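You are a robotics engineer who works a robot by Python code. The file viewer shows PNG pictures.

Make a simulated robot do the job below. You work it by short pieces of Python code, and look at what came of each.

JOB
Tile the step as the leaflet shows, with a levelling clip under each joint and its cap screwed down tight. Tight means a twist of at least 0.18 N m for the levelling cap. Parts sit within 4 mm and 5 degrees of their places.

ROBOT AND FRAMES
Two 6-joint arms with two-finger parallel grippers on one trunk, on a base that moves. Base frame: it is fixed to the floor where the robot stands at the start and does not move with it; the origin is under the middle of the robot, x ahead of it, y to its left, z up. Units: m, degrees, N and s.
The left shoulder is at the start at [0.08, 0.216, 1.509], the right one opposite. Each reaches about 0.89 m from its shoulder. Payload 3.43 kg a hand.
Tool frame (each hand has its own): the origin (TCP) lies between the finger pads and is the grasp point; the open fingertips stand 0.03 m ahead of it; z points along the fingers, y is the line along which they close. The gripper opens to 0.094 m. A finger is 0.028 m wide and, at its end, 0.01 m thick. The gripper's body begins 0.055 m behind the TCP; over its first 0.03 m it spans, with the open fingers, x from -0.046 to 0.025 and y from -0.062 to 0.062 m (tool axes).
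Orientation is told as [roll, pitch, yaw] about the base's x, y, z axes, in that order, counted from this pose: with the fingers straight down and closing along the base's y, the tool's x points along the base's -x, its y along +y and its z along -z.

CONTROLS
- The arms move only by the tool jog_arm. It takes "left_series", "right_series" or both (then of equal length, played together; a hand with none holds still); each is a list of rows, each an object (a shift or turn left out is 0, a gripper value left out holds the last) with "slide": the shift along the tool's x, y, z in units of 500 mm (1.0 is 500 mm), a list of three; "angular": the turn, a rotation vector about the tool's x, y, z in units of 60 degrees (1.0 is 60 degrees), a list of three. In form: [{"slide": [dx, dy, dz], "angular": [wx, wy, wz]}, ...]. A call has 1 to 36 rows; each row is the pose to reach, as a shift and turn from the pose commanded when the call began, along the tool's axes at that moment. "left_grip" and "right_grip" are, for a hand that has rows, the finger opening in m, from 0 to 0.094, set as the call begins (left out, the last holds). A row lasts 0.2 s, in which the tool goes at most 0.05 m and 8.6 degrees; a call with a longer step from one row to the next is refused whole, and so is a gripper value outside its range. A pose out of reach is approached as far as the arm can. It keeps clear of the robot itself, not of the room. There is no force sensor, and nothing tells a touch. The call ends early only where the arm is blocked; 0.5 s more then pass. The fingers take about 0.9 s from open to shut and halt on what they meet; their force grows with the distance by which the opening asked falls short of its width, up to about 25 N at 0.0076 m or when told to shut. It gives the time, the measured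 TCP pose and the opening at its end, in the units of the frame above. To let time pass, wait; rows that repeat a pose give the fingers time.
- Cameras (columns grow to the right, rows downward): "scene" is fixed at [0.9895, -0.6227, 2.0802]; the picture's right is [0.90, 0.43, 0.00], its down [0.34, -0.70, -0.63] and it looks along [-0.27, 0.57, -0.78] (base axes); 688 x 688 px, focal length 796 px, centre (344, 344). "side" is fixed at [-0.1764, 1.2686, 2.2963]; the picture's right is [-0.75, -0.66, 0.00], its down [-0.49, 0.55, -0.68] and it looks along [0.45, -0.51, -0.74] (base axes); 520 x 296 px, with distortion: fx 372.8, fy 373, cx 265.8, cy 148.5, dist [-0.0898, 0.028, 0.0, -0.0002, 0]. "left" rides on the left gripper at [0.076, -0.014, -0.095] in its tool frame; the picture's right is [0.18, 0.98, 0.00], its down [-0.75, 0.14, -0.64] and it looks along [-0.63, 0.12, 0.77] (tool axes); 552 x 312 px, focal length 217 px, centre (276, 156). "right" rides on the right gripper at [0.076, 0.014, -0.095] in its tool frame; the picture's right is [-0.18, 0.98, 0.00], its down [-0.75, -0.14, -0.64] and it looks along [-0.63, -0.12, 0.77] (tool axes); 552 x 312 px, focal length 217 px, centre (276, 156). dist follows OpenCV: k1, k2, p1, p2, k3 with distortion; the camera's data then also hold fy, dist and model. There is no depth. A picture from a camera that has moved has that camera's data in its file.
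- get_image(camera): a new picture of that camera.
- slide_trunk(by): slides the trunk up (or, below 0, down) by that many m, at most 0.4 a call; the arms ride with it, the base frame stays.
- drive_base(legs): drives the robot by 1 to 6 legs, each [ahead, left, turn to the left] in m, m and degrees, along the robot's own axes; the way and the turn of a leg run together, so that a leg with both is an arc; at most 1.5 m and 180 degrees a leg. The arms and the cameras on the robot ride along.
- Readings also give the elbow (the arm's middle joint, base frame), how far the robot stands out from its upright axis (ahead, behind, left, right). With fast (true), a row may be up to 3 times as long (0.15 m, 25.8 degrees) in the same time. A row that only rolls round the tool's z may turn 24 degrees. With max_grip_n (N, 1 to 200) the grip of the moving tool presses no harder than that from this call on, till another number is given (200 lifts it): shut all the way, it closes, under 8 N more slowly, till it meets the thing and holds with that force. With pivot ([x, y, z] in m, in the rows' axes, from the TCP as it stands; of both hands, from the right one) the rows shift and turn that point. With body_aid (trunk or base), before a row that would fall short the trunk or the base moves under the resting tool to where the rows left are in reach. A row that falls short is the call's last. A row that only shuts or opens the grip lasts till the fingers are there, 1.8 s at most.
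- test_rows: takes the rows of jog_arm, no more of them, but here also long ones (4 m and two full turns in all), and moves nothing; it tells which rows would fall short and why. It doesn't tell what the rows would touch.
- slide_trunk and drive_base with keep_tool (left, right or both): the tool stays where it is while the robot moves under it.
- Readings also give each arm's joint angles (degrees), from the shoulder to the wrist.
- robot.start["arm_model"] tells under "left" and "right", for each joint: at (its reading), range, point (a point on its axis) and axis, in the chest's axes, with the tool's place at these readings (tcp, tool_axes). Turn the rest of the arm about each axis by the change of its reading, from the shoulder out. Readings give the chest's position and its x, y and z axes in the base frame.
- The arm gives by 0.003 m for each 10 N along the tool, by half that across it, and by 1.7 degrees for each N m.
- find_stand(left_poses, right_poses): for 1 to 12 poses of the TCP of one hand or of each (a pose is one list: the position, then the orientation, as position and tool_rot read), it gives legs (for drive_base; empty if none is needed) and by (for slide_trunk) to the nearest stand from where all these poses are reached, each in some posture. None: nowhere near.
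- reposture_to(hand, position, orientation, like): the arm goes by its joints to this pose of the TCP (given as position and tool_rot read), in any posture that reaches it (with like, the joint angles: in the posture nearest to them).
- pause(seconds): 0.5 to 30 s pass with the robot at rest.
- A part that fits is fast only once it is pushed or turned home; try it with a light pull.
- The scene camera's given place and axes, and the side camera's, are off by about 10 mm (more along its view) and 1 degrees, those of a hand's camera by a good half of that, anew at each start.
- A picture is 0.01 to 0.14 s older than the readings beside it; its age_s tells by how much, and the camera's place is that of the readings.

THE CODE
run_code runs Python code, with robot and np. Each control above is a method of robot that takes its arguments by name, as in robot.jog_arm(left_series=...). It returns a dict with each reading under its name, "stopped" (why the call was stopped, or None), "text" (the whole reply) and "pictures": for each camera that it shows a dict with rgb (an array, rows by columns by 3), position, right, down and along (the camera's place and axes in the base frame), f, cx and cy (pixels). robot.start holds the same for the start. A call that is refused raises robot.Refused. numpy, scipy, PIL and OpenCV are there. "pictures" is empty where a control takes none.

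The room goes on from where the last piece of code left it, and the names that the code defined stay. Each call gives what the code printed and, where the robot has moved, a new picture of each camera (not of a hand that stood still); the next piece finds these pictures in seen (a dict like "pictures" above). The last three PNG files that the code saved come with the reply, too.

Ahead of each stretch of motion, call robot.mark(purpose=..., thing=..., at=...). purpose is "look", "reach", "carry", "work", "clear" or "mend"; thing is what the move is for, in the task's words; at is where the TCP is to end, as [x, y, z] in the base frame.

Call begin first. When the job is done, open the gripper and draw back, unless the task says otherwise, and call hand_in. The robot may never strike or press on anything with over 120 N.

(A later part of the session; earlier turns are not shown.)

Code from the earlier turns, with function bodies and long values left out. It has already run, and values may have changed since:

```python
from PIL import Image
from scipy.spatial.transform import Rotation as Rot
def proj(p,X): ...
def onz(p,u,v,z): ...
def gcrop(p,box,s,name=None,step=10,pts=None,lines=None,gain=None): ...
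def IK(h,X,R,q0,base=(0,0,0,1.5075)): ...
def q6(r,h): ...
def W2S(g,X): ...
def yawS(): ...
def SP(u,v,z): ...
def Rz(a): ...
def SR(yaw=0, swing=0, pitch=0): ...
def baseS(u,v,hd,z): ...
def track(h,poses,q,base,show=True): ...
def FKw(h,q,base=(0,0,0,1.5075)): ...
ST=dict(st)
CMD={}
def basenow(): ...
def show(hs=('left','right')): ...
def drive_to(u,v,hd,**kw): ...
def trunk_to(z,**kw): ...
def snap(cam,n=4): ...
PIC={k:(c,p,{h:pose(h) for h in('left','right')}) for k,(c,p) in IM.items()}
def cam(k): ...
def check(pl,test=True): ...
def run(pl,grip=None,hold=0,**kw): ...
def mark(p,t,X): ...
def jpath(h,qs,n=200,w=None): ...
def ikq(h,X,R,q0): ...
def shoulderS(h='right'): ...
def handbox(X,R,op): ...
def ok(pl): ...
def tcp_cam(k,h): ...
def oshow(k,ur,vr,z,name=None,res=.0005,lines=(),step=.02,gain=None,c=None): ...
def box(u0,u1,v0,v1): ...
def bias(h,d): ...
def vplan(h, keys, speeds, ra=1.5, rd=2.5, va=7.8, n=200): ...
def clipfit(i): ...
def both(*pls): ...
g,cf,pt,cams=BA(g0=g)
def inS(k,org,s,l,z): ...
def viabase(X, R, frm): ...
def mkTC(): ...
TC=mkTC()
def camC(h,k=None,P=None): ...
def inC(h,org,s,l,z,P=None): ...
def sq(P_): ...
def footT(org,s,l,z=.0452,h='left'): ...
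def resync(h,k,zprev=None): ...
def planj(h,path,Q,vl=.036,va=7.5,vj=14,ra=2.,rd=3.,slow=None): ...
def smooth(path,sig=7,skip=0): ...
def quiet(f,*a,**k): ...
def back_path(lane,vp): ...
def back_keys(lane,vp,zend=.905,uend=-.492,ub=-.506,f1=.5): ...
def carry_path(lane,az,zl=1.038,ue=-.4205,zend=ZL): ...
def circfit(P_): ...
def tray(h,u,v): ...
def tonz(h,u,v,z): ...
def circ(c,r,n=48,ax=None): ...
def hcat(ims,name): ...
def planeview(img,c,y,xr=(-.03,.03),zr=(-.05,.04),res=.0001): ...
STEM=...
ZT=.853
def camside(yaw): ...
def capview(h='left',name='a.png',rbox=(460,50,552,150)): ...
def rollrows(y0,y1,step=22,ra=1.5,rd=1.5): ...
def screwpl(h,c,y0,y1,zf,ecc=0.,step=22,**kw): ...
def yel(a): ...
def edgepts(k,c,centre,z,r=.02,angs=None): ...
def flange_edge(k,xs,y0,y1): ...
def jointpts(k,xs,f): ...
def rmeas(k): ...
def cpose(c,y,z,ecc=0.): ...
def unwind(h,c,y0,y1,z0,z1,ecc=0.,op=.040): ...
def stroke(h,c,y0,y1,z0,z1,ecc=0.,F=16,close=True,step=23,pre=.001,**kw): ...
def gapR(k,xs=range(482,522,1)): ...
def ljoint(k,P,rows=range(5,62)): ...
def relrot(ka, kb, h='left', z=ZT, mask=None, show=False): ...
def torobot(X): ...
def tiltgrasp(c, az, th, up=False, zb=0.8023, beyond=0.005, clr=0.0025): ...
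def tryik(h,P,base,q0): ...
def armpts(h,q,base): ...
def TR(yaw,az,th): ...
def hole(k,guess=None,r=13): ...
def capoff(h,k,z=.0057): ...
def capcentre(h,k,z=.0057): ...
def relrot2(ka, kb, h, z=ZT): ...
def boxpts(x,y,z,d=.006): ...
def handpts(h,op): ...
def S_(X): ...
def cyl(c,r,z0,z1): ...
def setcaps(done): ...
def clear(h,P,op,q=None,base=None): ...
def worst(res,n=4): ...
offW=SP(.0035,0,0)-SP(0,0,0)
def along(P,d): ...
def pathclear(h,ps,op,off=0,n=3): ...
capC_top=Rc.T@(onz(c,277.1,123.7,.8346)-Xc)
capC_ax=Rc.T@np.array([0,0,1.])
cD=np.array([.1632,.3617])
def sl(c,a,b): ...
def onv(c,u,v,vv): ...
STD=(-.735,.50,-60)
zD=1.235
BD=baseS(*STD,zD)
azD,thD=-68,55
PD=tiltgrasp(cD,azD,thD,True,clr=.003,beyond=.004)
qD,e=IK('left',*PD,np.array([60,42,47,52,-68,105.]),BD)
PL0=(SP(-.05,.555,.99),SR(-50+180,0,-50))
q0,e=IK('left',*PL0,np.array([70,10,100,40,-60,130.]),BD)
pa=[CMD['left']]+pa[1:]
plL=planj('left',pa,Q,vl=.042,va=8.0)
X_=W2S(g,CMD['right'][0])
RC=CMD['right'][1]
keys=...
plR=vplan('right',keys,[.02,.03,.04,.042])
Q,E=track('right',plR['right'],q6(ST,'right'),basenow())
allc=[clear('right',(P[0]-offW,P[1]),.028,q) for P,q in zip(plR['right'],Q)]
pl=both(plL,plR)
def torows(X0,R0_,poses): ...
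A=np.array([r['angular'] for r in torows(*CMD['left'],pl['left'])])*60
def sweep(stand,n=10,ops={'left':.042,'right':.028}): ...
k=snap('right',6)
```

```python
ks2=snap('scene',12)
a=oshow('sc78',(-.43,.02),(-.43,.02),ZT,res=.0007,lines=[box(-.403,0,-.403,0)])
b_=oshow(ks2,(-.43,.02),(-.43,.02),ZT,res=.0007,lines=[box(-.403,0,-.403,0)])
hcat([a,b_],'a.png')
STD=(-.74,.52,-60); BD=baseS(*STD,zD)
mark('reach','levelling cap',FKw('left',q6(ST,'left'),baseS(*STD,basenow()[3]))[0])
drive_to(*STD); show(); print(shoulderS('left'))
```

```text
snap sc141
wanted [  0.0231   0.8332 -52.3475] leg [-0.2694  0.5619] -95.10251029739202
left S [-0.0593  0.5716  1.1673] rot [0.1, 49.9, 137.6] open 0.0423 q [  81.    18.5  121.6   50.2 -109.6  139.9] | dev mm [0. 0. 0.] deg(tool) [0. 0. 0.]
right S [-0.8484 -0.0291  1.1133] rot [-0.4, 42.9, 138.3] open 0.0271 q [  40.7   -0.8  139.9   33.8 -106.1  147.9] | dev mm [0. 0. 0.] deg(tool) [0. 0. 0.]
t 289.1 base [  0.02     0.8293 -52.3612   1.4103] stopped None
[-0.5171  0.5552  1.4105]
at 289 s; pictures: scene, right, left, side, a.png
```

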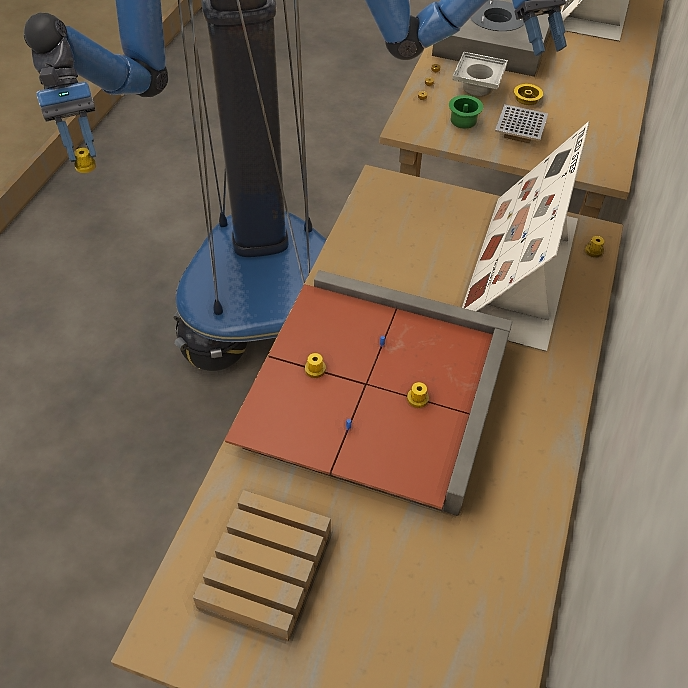

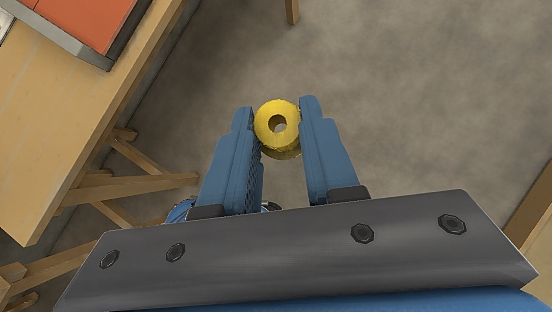

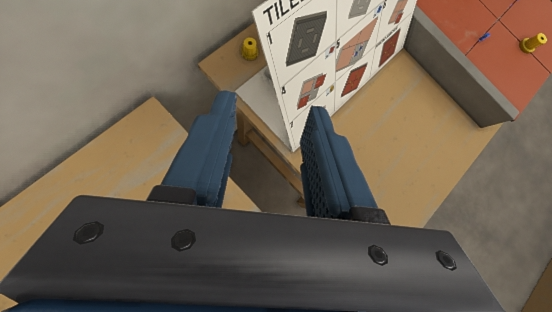

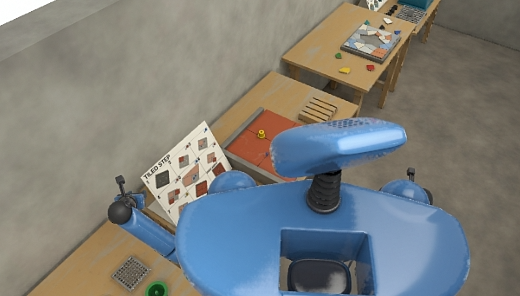

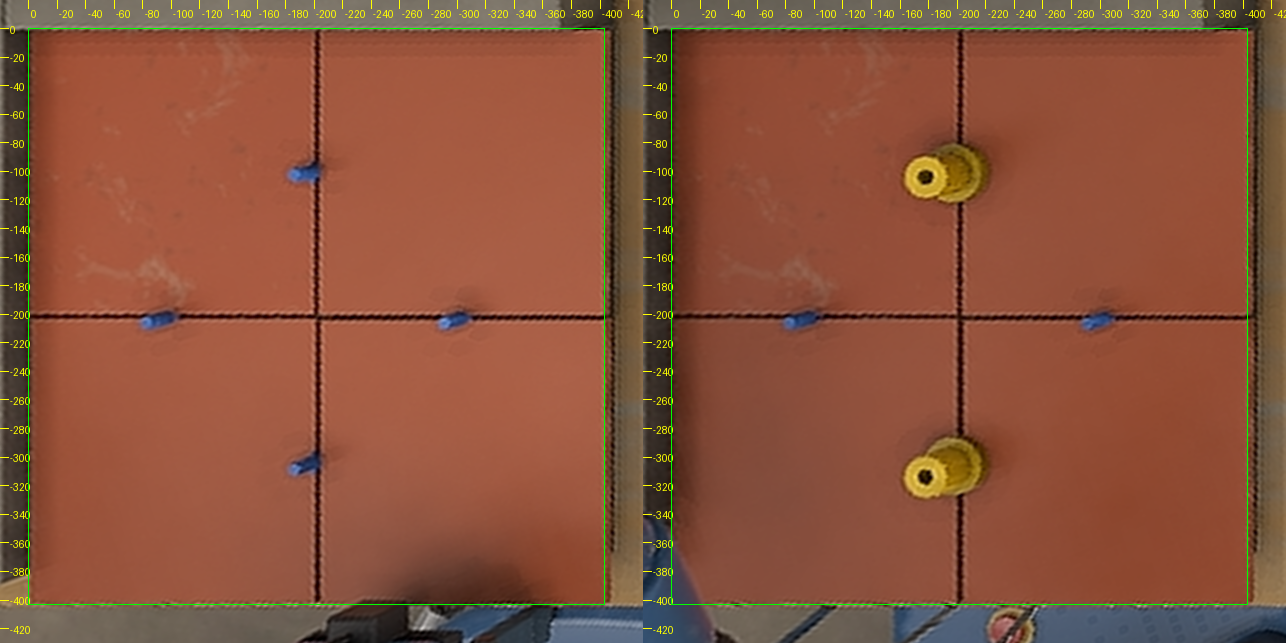

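```python
k=snap('left',8); c=cam(k); print(tcp_cam(k,'left'))
ls=[sl(c,(.101,.374,.805),(.06,.374,.95)),sl(c,(-.08,.456,.81),(.072,.456,1.07)),sl(c,(-.08,.456,.805),(.111,.456,.805)),sl(c,(.111,.3,.805),(.111,.456,.805)),sl(c,(.21,.3,.802),(.21,.475,.802)),sl(c,(.21,.475,.802),(-.2,.475,.802)),proj(c,circ(SP(*cD,.8358),.014)),proj(c,circ(SP(*cD,.8023),.02))]
gcrop(PIC[k][1],(180,0,340,160),6,'a.png',gain=.8,lines=ls)
b=basenow()
for z in(1.27,1.25,1.23,1.21,1.19):
    B_=(*b[:3],z); q,e=IK('left',*PD,qD,B_); print(z,q.round(0),round(e,3),worst(clear('left',PD,.042,q,B_),7),armpts('left',q,B_)[1].round(3))
```

```text
snap L142
[-0.0589  0.5697  1.1687]
1.27 [ 58.  57.  12.  61. -59.  85.] 0.008 fing/floor 9, body/sup 13, fing/sup 17, body/wall 20, fing/wall 25, body/floor 31, cam/wall 36 [-0.193  0.545  1.104]
1.25 [ 58.  51.  29.  56. -65.  95.] 0.0 fing/floor 9, body/sup 13, fing/sup 17, body/wall 20, fing/wall 25, body/floor 31, cam/wall 36 [-0.213  0.546  1.049]
1.23 [ 58.  49.  37.  54. -68. 101.] 0.0 fing/floor 9, body/sup 13, fing/sup 17, body/wall 20, fing/wall 25, body/floor 31, cam/wall 36 [-0.221  0.546  1.018]
1.21 [ 58.  48.  43.  52. -71. 104.] 0.0 fing/floor 9, body/sup 13, fing/sup 17, body/wall 20, fing/wall 25, body/floor 31, cam/wall 36 [-0.225  0.546  0.993]
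1.19 [ 58.  47.  47.  51. -73. 108.] 0.0 fing/floor 9, body/sup 13, fing/sup 17, body/wall 20, fing/wall 25, body/floor 31, cam/wall 36 [-0.227  0.546  0.971]
at 289 s; pictures: a.png
```

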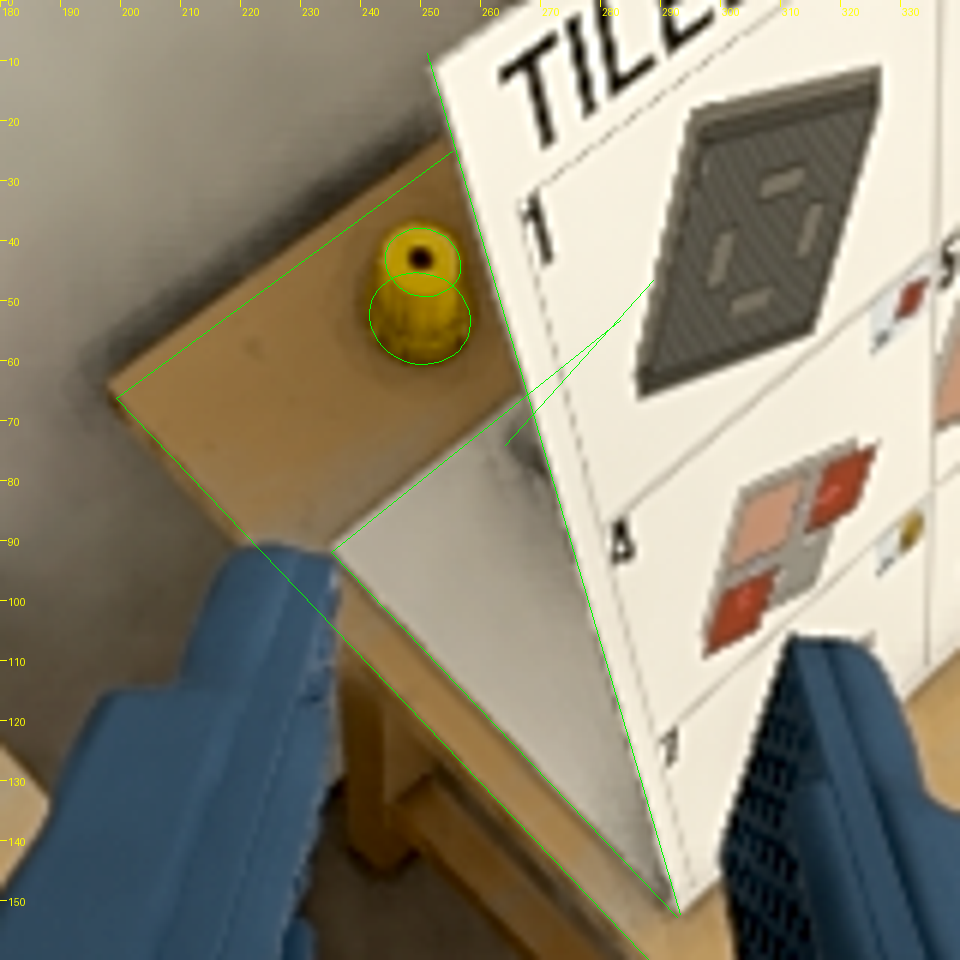

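```python
mark('reach','levelling cap',CMD['left'][0]+[0,0,zD-basenow()[3]])
trunk_to(zD); show()
k=snap('left',8); resync('left',k)
c=camC('left',k)
print(W2S(g,CMD['left'][0]))
ls=[sl(c,(.101,.374,.805),(.06,.374,.95)),sl(c,(-.08,.456,.81),(.072,.456,1.07)),sl(c,(-.08,.456,.805),(.111,.456,.805)),sl(c,(.111,.3,.805),(.111,.456,.805)),sl(c,(.216,.3,.802),(.216,.475,.802)),sl(c,(.216,.475,.802),(-.2,.475,.802)),proj(c,circ(SP(*cD,.8358),.014)),proj(c,circ(SP(*cD,.8023),.02))]
Image.fromarray(PIC[k][1]['rgb']).save('b.png'); gcrop(PIC[k][1],(140,0,400,170),4.5,'a.png',gain=.8,lines=ls)
```

```text
left S [-0.0575  0.5716  0.9927] rot [0.1, 49.9, 137.6] open 0.0423 q [  80.9   18.5  121.6   50.2 -109.6  139.9] | dev mm [0. 0. 0.] deg(tool) [0. 0. 0.]
right S [-0.8471 -0.0285  0.9397] rot [-0.3, 42.9, 138.3] open 0.0271 q [  40.7   -0.8  139.9   33.8 -106.1  147.9] | dev mm [0. 0. 0.] deg(tool) [0. 0. 0.]
t 291.8 base [  0.0205   0.8312 -52.3371   1.2378] stopped None
snap L143
resync [-0.0575  0.5716  0.9927] [-0.057   0.5715  0.9948] [-0.0573  0.5715  0.9937]
[-0.0573  0.5715  0.9937]
at 292 s; pictures: scene, right, left, side, b.png, a.png
```

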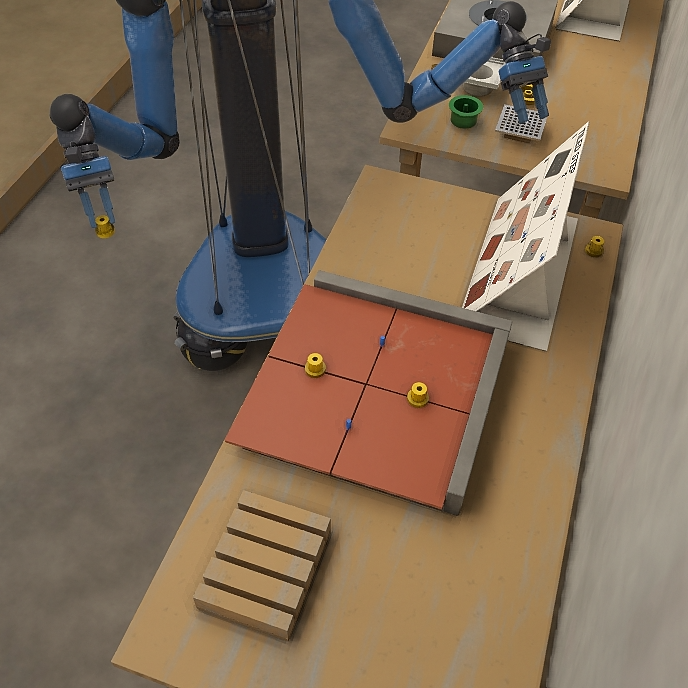

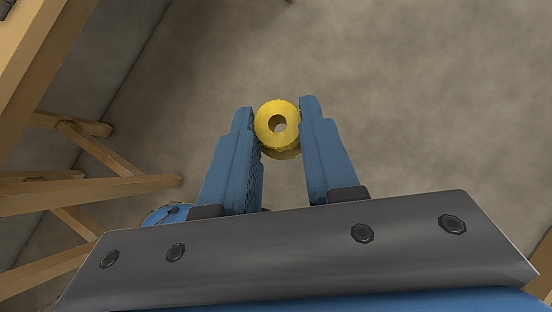

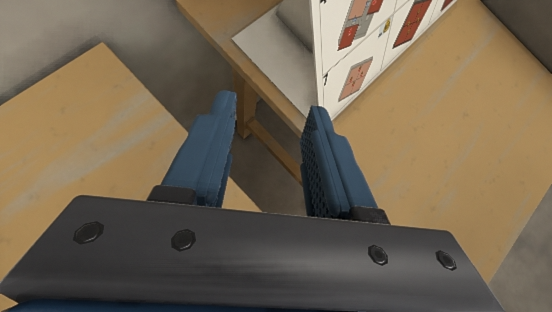

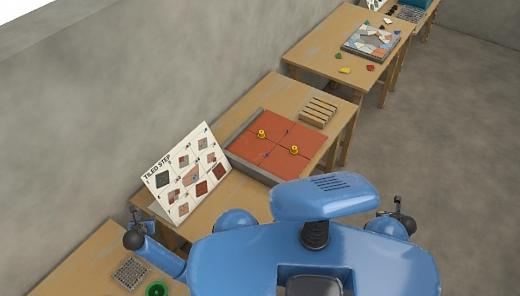

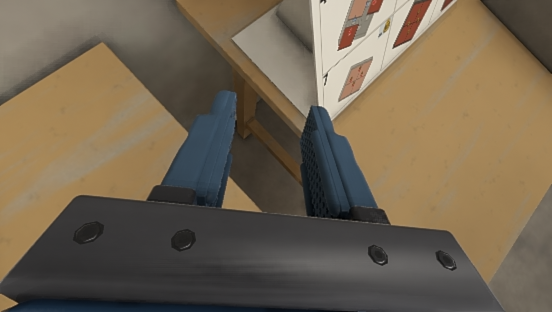

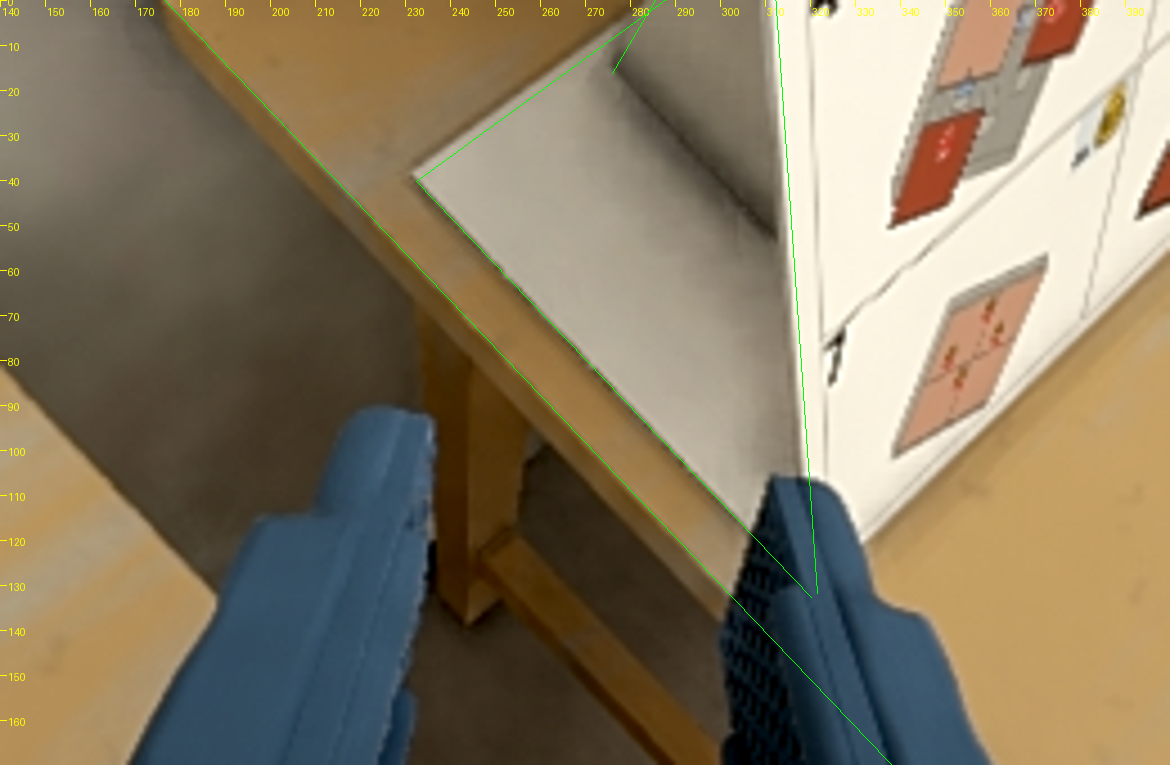

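```python
offD=SP(.002,0,0)-SP(0,0,0); cDc=cD+[.002,-.0003]
PD=tiltgrasp(cDc,azD,thD,True,clr=.003,beyond=.004)
keys=[(SP(.07,.55,.955),SR(-60+180,0,-53)),(along(PD,-.10)[0]+(SP(.008,0,0)-SP(0,0,0)),PD[1]),along(PD,-.04),PD]
pl=vplan('left',keys,[.04,.035,.025,.015])
pathclear('left',pl['left'],.042,offD,4); print(ok(pl))
```

```text
err 0.0 maxstep [ 3.  4. 10.  1.  4.  6.] min [  58.   20.   33.   50. -108.   98.] max [ 80.  50. 119.  55. -66. 139.]
[-0.045  0.57   0.991] [  80.   20.  119.   50. -108.  139.] fing/sheet 96, fing/floor 159, fing/sup 162, cam/sheet 170
[-0.012  0.565  0.984] [  78.   23.  111.   50. -105.  135.] fing/sheet 75, cam/sheet 146, body/sheet 148, fing/sup 148
[0.023 0.559 0.974] [  77.   27.  101.   50. -102.  130.] fing/sheet 62, cam/sheet 122, body/sheet 123, fing/sup 139
[0.058 0.553 0.961] [ 75.  31.  91.  51. -98. 125.] fing/sheet 67, body/sheet 101, cam/sheet 104, fing/wall 123
[0.086 0.542 0.946] [ 74.  35.  81.  51. -95. 119.] fing/sheet 74, body/sheet 85, cam/sheet 90, fing/wall 95
[0.105 0.519 0.932] [ 71.  37.  74.  51. -91. 116.] body/sheet 65, cam/sheet 73, fing/sheet 74, body/wall 76
[0.12  0.493 0.919] [ 69.  39.  67.  51. -88. 113.] body/sheet 50, body/wall 60, cam/sheet 62, fing/wall 62
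[0.131 0.467 0.904] [ 66.  41.  61.  52. -84. 110.] body/wall 47, body/sheet 47, fing/wall 52, cam/sheet 59
[0.138 0.445 0.889] [ 64.  43.  56.  52. -81. 107.] body/wall 39, fing/wall 45, fing/sup 47, body/sheet 48
[0.142 0.427 0.875] [ 62.  43.  52.  52. -77. 106.] fing/sup 35, body/wall 36, fing/wall 41, fing/floor 44
[0.146 0.41  0.862] [ 61.  44.  48.  53. -74. 104.] fing/sup 26, fing/floor 31, body/wall 32, fing/wall 37
[0.15  0.399 0.854] [ 60.  46.  43.  53. -71. 103.] fing/sup 20, fing/floor 23, body/sup 27, body/wall 28
[0.154 0.388 0.846] [ 59.  48.  39.  54. -69. 101.] fing/floor 15, fing/sup 18, body/sup 18, body/wall 24
[0.157 0.382 0.841] [ 58.  49.  35.  54. -67.  99.] fing/floor 10, body/sup 14, fing/sup 17, body/wall 21
[0.158 0.38  0.84 ] [ 58.  50.  33.  55. -66.  98.] fing/floor 9, body/sup 13, fing/sup 17, body/wall 20
True
at 292 s; pictures: scene, side
```

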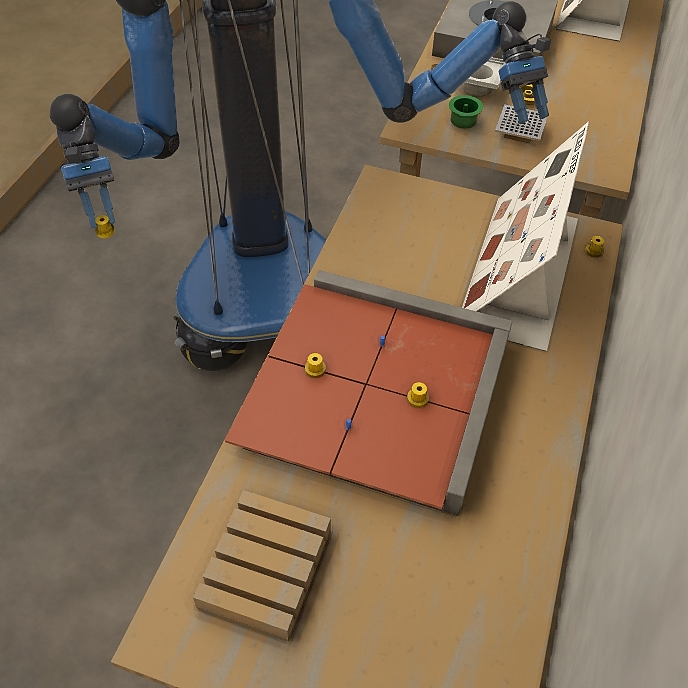

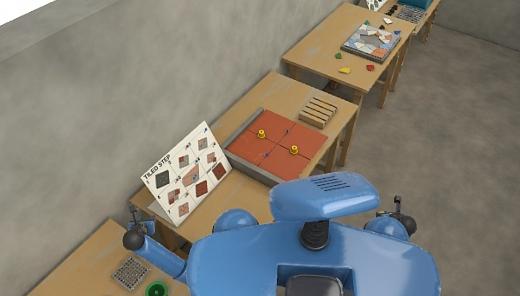

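```python
mark('reach','levelling cap',PD[0]); run(pl,{'left':.045})
k=snap('left',8); c=camC('left'); print(tcp_cam(k,'left'))
ls=[proj(c,circ(SP(*cDc,z),r)) for z,r in((.8358,.014),(.8358,.0053),(.8083,.02))]
gcrop(PIC[k][1],(200,40,360,190),6,'a.png',gain=.7,lines=ls)
```

```text
left S [0.1575 0.3816 0.8374] rot [0.3, 54.8, 120.0] open 0.0453 q [ 58.2  49.1  34.5  54.4 -66.9  99. ] | dev mm [-0.2  1.5 -2.3] deg(tool) [-0.02 -0.2  -0.2 ]
t 295.1 base [  0.0209   0.8311 -52.3371   1.2377] stopped None
snap L144
[0.1566 0.3803 0.8384]
at 295 s; pictures: scene, left, side, a.png
```

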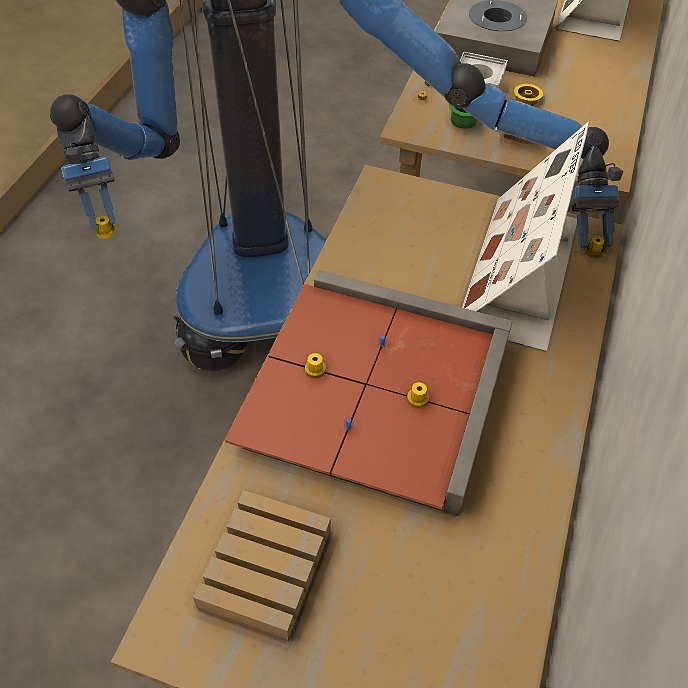

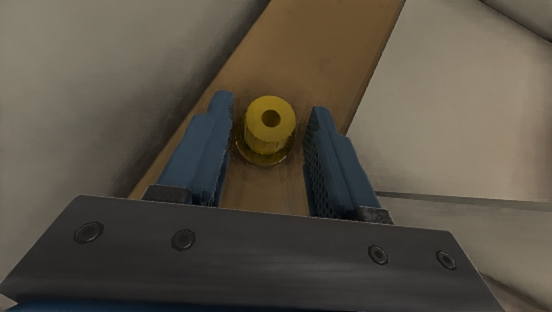

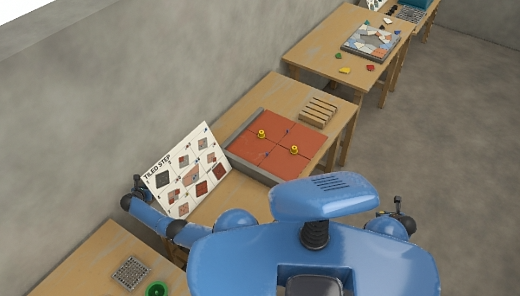

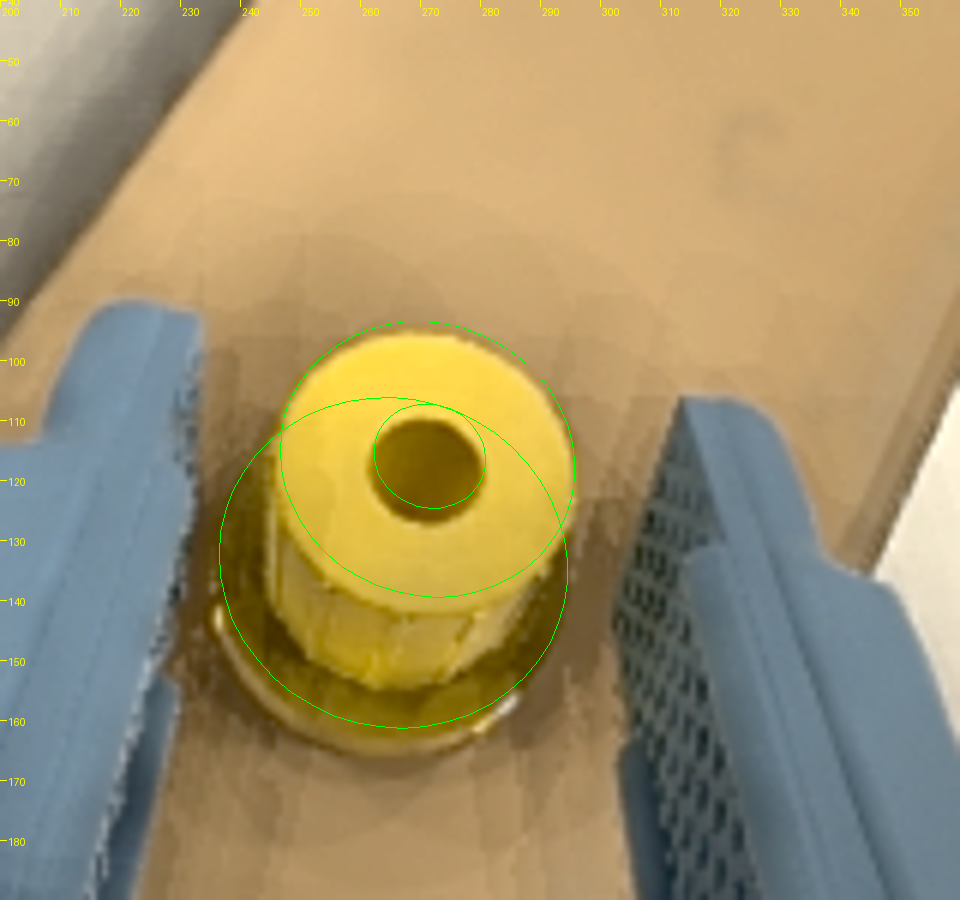

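```python
Xc,Rc=CMD['left']; T=(Xc+np.array([0,0,.0015])+Rc@np.array([0,-.0003,0]),Rc)
mark('reach','levelling cap',T[0])
run({'left':[T]*5},{'left':0.},max_grip_n=20)
kD=snap('left',10); h_=hole(kD,(271,118)); print(h_)
c=camC('left'); Xc,Rc=CMD['left']
capD_top=Rc.T@(onz(c,h_[0],h_[1],.8358+.002)-Xc); capD_ax=Rc.T@np.array([0,0,1.]); print(capD_top,capD_ax)
def circ3(c,ax,r,n=60):
    a=np.cross(ax,[0,1,0]);a/=np.linalg.norm(a);b=np.cross(ax,a);t=np.linspace(0,2*np.pi,n+1)[:,None]; return c+r*(np.cos(t)*a+np.sin(t)*b)
def capl(h,top,ax): return [proj(TC[h],circ3(top-d*ax,ax,r)) for d,r in((0,.014),(0,.0053),(.0275,.02),(.0335,.02),(.0335,.0053))]
kC2=snap('right',8)
hcat([gcrop(PIC[kD][1],(225,80,320,175),7,gain=.7,lines=capl('left',capD_top,capD_ax)),gcrop(PIC[kC2][1],(235,80,330,175),7,gain=.7,lines=capl('right',capC_top,capC_ax))],'a.png')
```

```text
left S [0.1573 0.3812 0.8394] rot [0.3, 54.8, 120.0] open 0.027 q [ 58.1  49.3  34.4  54.3 -67.   99.1] | dev mm [-0.6  1.  -1.8] deg(tool) [-0.02 -0.2  -0.2 ]
t 296.3 base [  0.0207   0.8311 -52.3371   1.2377] stopped None
snap L145
[272.2992 120.4057   9.363    8.6906]
[0.0071 0.0006 0.0161] [ 0.8192 -0.     -0.5736]
snap R146
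at 296 s; pictures: scene, left, side, a.png
```

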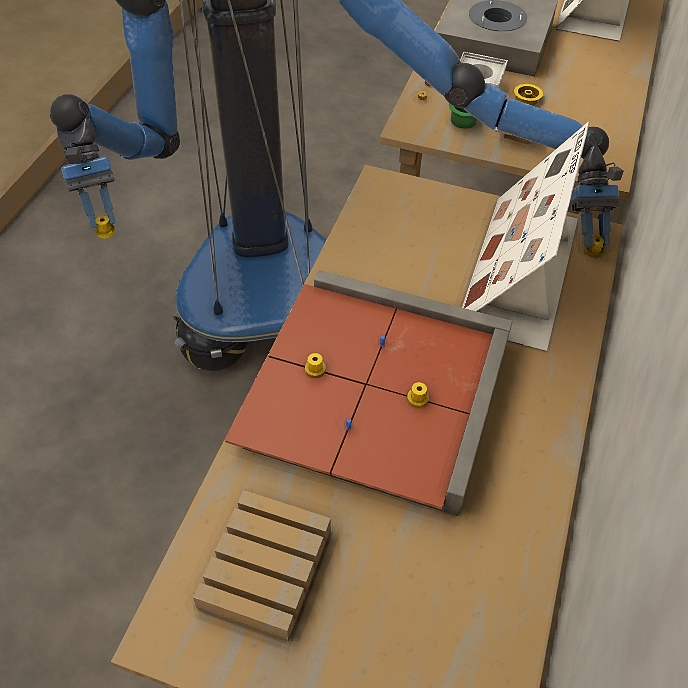

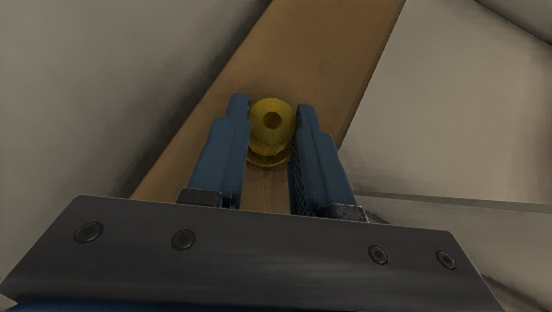

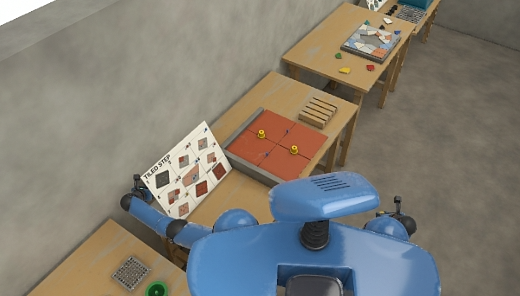

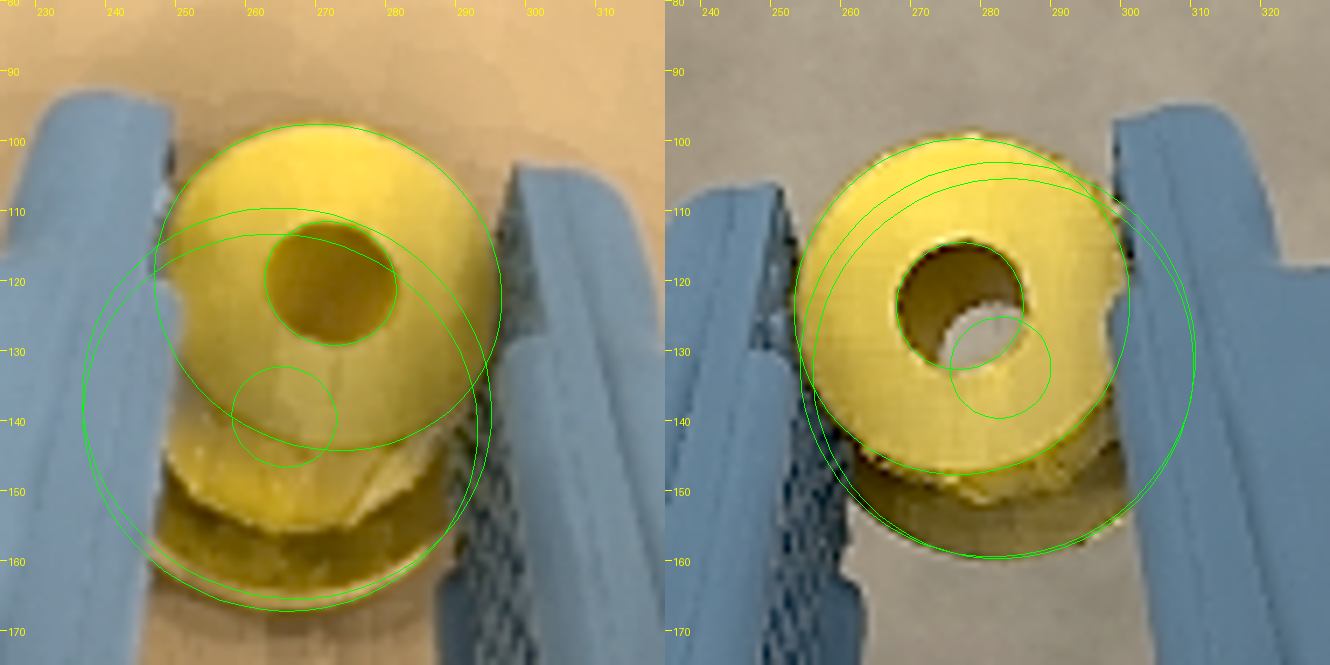

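```python
X0,R0c=CMD['left']
up=lambda d:np.array([0,0,d])
keys=[(X0+up(.012)-R0c[:,2]*.008,R0c),(X0+up(.012)-R0c[:,2]*.05,R0c),(X0+up(.012)-R0c[:,2]*.11+(SP(.006,0,0)-SP(0,0,0)),R0c),(SP(.04,.56,.975),SR(-56+180,0,-55))]
pl=vplan('left',keys,[.014,.025,.035,.04])
pathclear('left',pl['left'],.027,offD,3)
if ok(pl):
    mark('carry','levelling cap',pl['left'][-1][0]); run(pl)
    zG=1.365; mark('carry','levelling cap',CMD['left'][0]+up(zG-basenow()[3])); trunk_to(zG); show()
    STG=(-.745,.03,-20); sweep(STG,ops={'left':.027,'right':.027})
```

```text
err 0.0 maxstep [ 3.  3. 10.  1.  5.  5.] min [ 58.  28.  36.  52. -98. 100.] max [ 77.  49.  98.  54. -68. 128.]
[0.158 0.381 0.845] [ 58.  49.  36.  54. -68. 100.] fing/floor 14, body/sup 15, body/wall 20
[0.156 0.386 0.857] [ 59.  48.  40.  53. -70. 102.] body/sup 19, body/wall 22, fing/floor 26
[0.15 0.4  0.87] [ 60.  45.  47.  52. -74. 105.] body/wall 28, body/sup 30, fing/sup 32
[0.142 0.419 0.883] [ 62.  43.  53.  52. -78. 107.] body/wall 35, fing/sup 40, fing/wall 48
[0.136 0.444 0.902] [ 64.  43.  58.  52. -82. 109.] body/sheet 40, body/wall 41, cam/sheet 53
[0.127 0.47  0.92 ] [ 67.  41.  64.  52. -86. 112.] body/sheet 40, body/wall 51, cam/sheet 54
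[0.11  0.497 0.939] [ 69.  38.  74.  52. -90. 117.] body/sheet 45, cam/sheet 57, fing/sheet 66
[0.088 0.522 0.954] [ 72.  34.  83.  52. -93. 122.] fing/sheet 64, body/sheet 67, cam/sheet 76
[0.063 0.544 0.967] [ 75.  31.  91.  52. -96. 126.] fing/sheet 67, body/sheet 94, cam/sheet 101
[0.046 0.556 0.973] [ 76.  29.  96.  52. -98. 128.] fing/sheet 68, body/sheet 112, cam/sheet 118
[0.04  0.56  0.975] [ 77.  28.  98.  52. -98. 128.] fing/sheet 70, body/sheet 118, cam/sheet 124
left S [0.0393 0.5587 0.9736] rot [-0.2, 54.8, 131.5] open 0.027 q [ 77.2  28.1  97.8  52.3 -98.5 128.3] | dev mm [-0.7 -1.3 -1.4] deg(tool) [ 0.08 -0.2   0.09]
t 298.9 base [  0.0209   0.8311 -52.3451   1.2377] stopped None
left S [0.0396 0.5592 1.1001] rot [-0.2, 54.8, 131.5] open 0.027 q [ 77.2  28.1  97.8  52.3 -98.5 128.3] | dev mm [0. 0. 0.] deg(tool) [0. 0. 0.]
right S [-0.8473 -0.0286  1.0657] rot [-0.3, 42.9, 138.3] open 0.0271 q [  40.7   -0.8  139.8   33.8 -106.   147.9] | dev mm [0. 0. 0.] deg(tool) [0. 0. 0.]
t 301.0 base [  0.0218   0.8316 -52.3371   1.3649] stopped None
0.0 base [-0.74  0.52] -60 legs 38 | l [0.04 0.56 1.1 ] fing/sheet 80 | r [-0.85 -0.03  1.07] fing/floor 234 |
0.1 base [-0.76  0.47] -56 legs 35 | l [0.02 0.57 1.1 ] fing/sheet 94 | r [-0.82 -0.08  1.07] fing/floor 234 |
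0.2 base [-0.77  0.42] -52 legs 37 | l [-0.    0.57  1.1 ] fing/sheet 109 | r [-0.8  -0.13  1.07] fing/floor 234 |
0.3 base [-0.78  0.37] -48 legs 44 | l [-0.02  0.58  1.1 ] fing/sheet 123 | r [-0.77 -0.18  1.07] fing/floor 234 |
0.4 base [-0.78  0.32] -44 legs 56 | l [-0.05  0.58  1.1 ] fing/sheet 138 | r [-0.73 -0.23  1.07] fing/floor 234 |
0.5 base [-0.79  0.27] -40 legs 61 | l [-0.07  0.58  1.1 ] fing/sheet 152 | r [-0.7  -0.27  1.07] fing/floor 234 |
0.6 base [-0.78  0.22] -36 legs 69 | l [-0.09  0.58  1.1 ] fing/sheet 166 | r [-0.66 -0.32  1.07] fing/floor 234 |
0.7 base [-0.78  0.18] -32 legs 80 | l [-0.11  0.58  1.1 ] fing/sheet 179 | r [-0.62 -0.36  1.07] fing/floor 234 |
0.8 base [-0.77  0.13] -28 legs 93 | l [-0.13  0.58  1.1 ] fing/sheet 193 | r [-0.57 -0.39  1.07] fing/floor 234 |
0.9 base [-0.76  0.08] -24 legs 109 | l [-0.15  0.57  1.1 ] fing/sheet 206 | r [-0.52 -0.43  1.07] fing/floor 234 |
1.0 base [-0.74  0.03] -20 legs 127 | l [-0.17  0.56  1.1 ] fing/sheet 219 | r [-0.47 -0.46  1.07] fing/floor 234 |
at 301 s; pictures: scene, right, left, side
```

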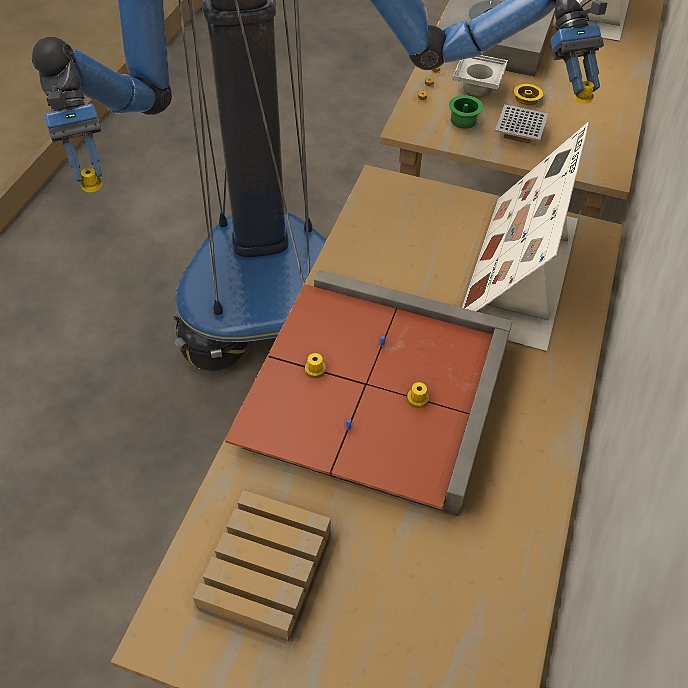

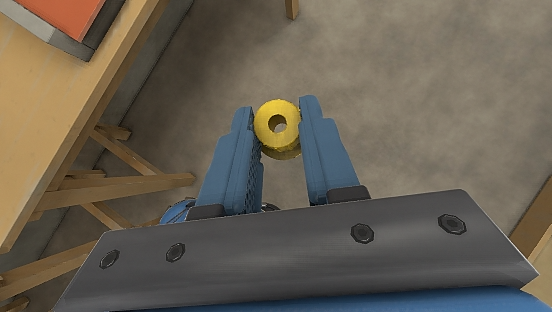

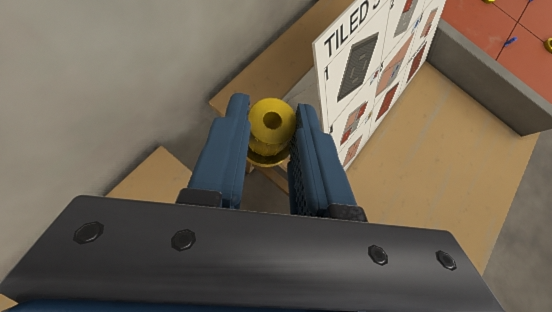

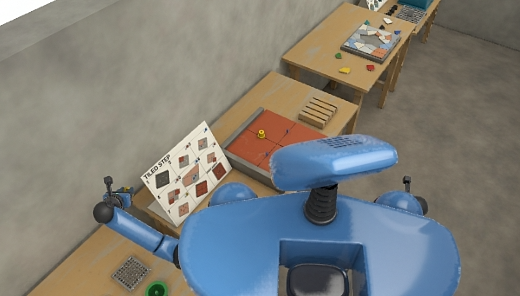

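```python
CAP={'left':(capD_top,capD_ax,55),'right':(capC_top,capC_ax,43)}
def capP(h,c,az,zb):
    # hand pose that holds its cap level with the bottom centre at (c,zb), fingers leaning toward az
    top,ax,th=CAP[h]; R=SR(az+180,0,-th); return SP(c[0],c[1],zb)-R@(top-.0335*ax),R
BG=baseS(*STG,basenow()[3])
for h,s,q0,azs in(('left','L',[-20,20,80,20,-40,130],(-55,-70,-85)),('right','R',[-10,20,80,20,-40,130],(30,15,2))):
    for az in azs:
        P=capP(h,STEM[s],az,.868); q,e=IK(h,*P,np.array(q0,float),BG); print(h,az,q.round(0),round(e,3),worst(clear(h,P,.027,q,BG),4))
    q,e=IK(h,*cpose(STEM[s],0,.91),np.array([0,20,80,0,-100,0.]),BG); print(' vertical',q.round(0),round(e,3))
mark('carry','levelling cap',FKw('left',q6(ST,'left'),BG)[0])
drive_to(*STG); show(); print(shoulderS('left'),shoulderS('right'))
```

```text
left -55 [ -8.  -5. 105.  28. -52. 145.] 0.0 fing/caps 8, fing/floor 23, body/kerb 25, body/floor 45
left -70 [ -1.   0. 100.  43. -64. 125.] 0.0 fing/caps 8, fing/floor 23, body/kerb 24, body/floor 45
left -85 [  2.   7.  92.  51. -77. 111.] 0.0 fing/caps 8, fing/floor 23, body/kerb 24, body/floor 45
 vertical [ -18.   25.   83.    0. -108.   38.] 0.0
right 30 [  4.  15.  88.  35. -77. 126.] 0.0 fing/caps 10, fing/floor 25, body/floor 66, body/caps 85
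right 15 [  0.  10.  94.  25. -69. 143.] 0.0 fing/caps 10, fing/floor 25, body/caps 65, body/floor 66
right 2 [ -4.   8.  98.  13. -64. 161.] 0.0 fing/caps 10, fing/floor 25, body/caps 55, body/floor 66
 vertical [  -9.   34.   68.    0. -102.  -11.] 0.0
wanted [  0.0834   0.3469 -12.3475] leg [ 0.3177 -0.3843] 39.98962512302014
left S [-0.1729  0.5613  1.1013] rot [0.1, 54.7, 171.1] open 0.027 q [ 77.3  28.2  97.8  52.4 -98.6 128.3] | dev mm [0. 0. 0.] deg(tool) [0. 0. 0.]
right S [-0.48   -0.456   1.0679] rot [-0.1, 43.1, 178.1] open 0.0271 q [  40.7   -0.8  139.9   33.8 -106.1  147.9] | dev mm [0. 0. 0.] deg(tool) [0. 0. 0.]
t 304.3 base [  0.0821   0.3482 -12.7034   1.3636] stopped None
[-0.5964  0.2058  1.3638] [-0.7464 -0.1985  1.3638]
at 304 s; pictures: scene, right, left, side
```

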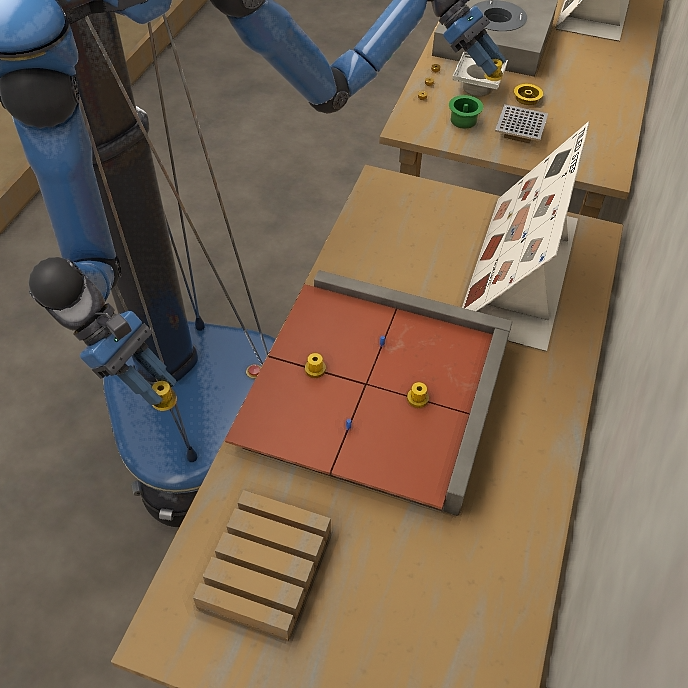

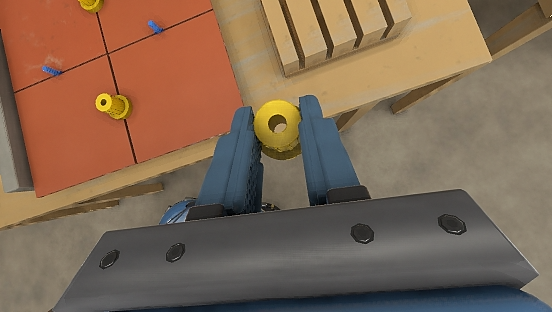

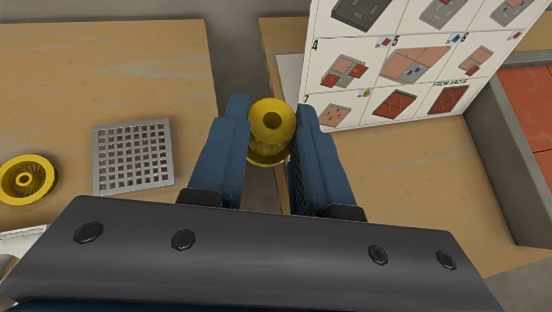

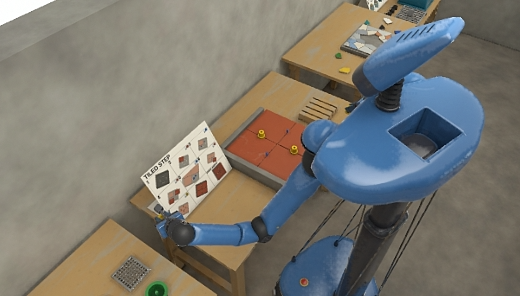

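```python
kl=snap('left',4); kr=snap('right',4)
resync('left',kl); resync('right',kr)
CMD['left']=(CMD['left'][0],SR(-56+180+39.64,0,-55)); CMD['right']=(CMD['right'][0],SR(170.54,0,-43))
dirv=lambda a:np.array([np.cos(np.radians(a)),np.sin(np.radians(a))])
azL=-55; PH=capP('left',STEM['L']-.045*dirv(azL),azL,.888)
qh=ikq('left',*PH,[-8,-5,105,28,-52,145])
Pm=capP('left',(-.215,.10),-45,.955); qm=ikq('left',*Pm,qh)
pl=vplan('left',[capP('left',(-.17,.33),-30,1.02),Pm,PH],[.044,.044,.035])
pathclear('left',pl['left'],.027,0,3); print(ok(pl))
```

```text
snap L147
snap R148
resync [-0.1729  0.5613  1.1013] [-0.1719  0.5613  1.1021] [-0.1724  0.5613  1.1017]
resync [-0.48   -0.456   1.0679] [-0.4776 -0.4537  1.0675] [-0.4788 -0.4548  1.0677]
  err 0.0 maxstep [7. 4. 5. 2. 5. 2.] min [  -4.  -14.  100.   30. -100.  129.] max [ 76.  27. 131.  53. -57. 143.]
[-0.172  0.547  1.099] [ 76.  27. 100.  53. -99. 129.] fing/sheet 211, fing/sup 245, fing/floor 268
[-0.173  0.508  1.093] [  74.   23.  105.   53. -100.  130.] fing/sheet 198, fing/sup 223, fing/floor 262
[-0.174  0.466  1.085] [  71.   18.  111.   52. -100.  131.] fing/sheet 185, fing/sup 206, fing/floor 254
[-0.176  0.424  1.076] [  68.   14.  115.   52. -100.  132.] fing/sheet 180, fing/sup 189, fing/floor 245
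[-0.18   0.383  1.067] [ 64.  10. 119.  51. -99. 132.] fing/sheet 179, fing/sup 179, fing/floor 236
[-0.184  0.341  1.057] [ 60.   6. 123.  51. -97. 132.] fing/sheet 178, fing/sup 179, fing/floor 226
[-0.191  0.3    1.047] [ 55.   2. 126.  49. -96. 132.] fing/sheet 178, fing/sup 188, fing/floor 216
[-0.199  0.259  1.037] [ 50.  -3. 128.  48. -93. 132.] fing/sheet 179, fing/floor 206, fing/sup 207
[-0.207  0.219  1.025] [ 45.  -6. 130.  46. -90. 132.] fing/sheet 180, fing/floor 194, fing/kerb 202
[-0.216  0.178  1.013] [ 38. -10. 131.  44. -86. 133.] fing/kerb 164, fing/sheet 181, fing/floor 182
[-0.223  0.138  1.   ] [ 31. -13. 130.  42. -81. 134.] fing/kerb 127, fing/floor 169, body/kerb 171
[-0.228  0.101  0.988] [ 24. -14. 129.  40. -76. 135.] fing/kerb 96, body/kerb 141, fing/floor 157
[-0.232  0.069  0.976] [ 17. -14. 127.  37. -72. 137.] fing/kerb 74, body/kerb 117, fing/floor 145
[-0.234  0.037  0.963] [ 11. -14. 125.  35. -68. 139.] fing/kerb 60, body/kerb 96, fing/floor 104
[-0.235  0.006  0.95 ] [  5. -13. 122.  33. -64. 141.] fing/kerb 47, fing/floor 68, body/kerb 72
[-0.236 -0.024  0.936] [  0. -12. 118.  31. -60. 142.] fing/kerb 41, fing/floor 55, body/kerb 56
[-0.236 -0.042  0.928] [ -3. -11. 115.  30. -58. 143.] fing/kerb 45, fing/floor 46, body/kerb 47
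[-0.236 -0.048  0.925] [ -4. -10. 115.  30. -57. 143.] fing/floor 43, body/kerb 44, fing/kerb 45
True
at 304 s; pictures: scene, side
```

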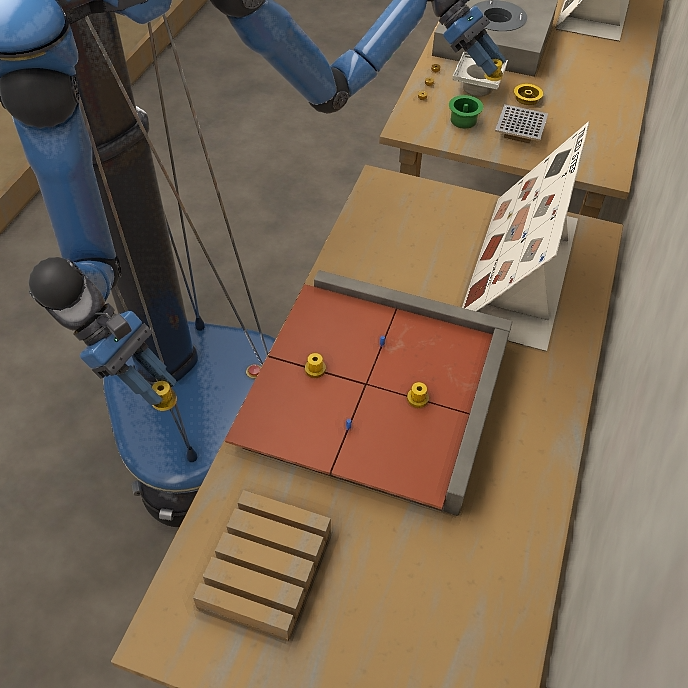

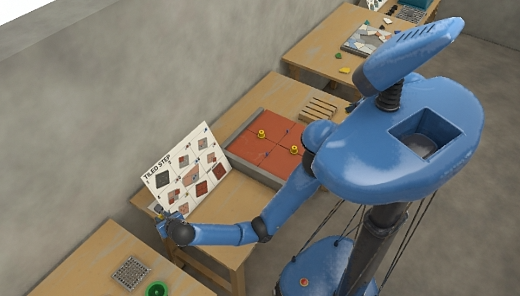

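```python
mark('carry','levelling cap',PH[0]); run(pl)
k1=snap('left',10); c=camC('left',k1); print(hole(k1,(272,120)),tcp_cam(k1,'left'))
p=proj(c,SP(*STEM['L'],.875)); print(p)
gcrop(PIC[k1][1],(int(p[0])-25,int(p[1])-20,int(p[0])+25,int(p[1])+35),14,'a.png',step=5,gain=1,pts=[p])
oshow(k1,(-.34,.03),(-.3,.04),ZT,'b.png',res=.0004,lines=[box(-.2,0,-.2,0),box(-.2,0,-.403,-.203),box(-.403,-.203,-.2,0),box(-.403,-.203,-.403,-.203)],c=c,gain=.8)
```

```text
left S [-0.2372 -0.0503  0.9212] rot [0.4, 54.5, 132.9] open 0.027 q [ -3.3 -10.6 114.5  30.4 -57.6 143.3] | dev mm [-0.8 -1.9 -3.7] deg(tool) [-0.2  -0.5  -0.14]
t 308.3 base [  0.0813   0.347  -12.7271   1.3635] stopped None
snap L149
[272.4024 120.4374   9.416    8.6511] [-0.2374 -0.049   0.9234]
[269.6618  92.8857]
at 308 s; pictures: scene, left, side, a.png, b.png
```

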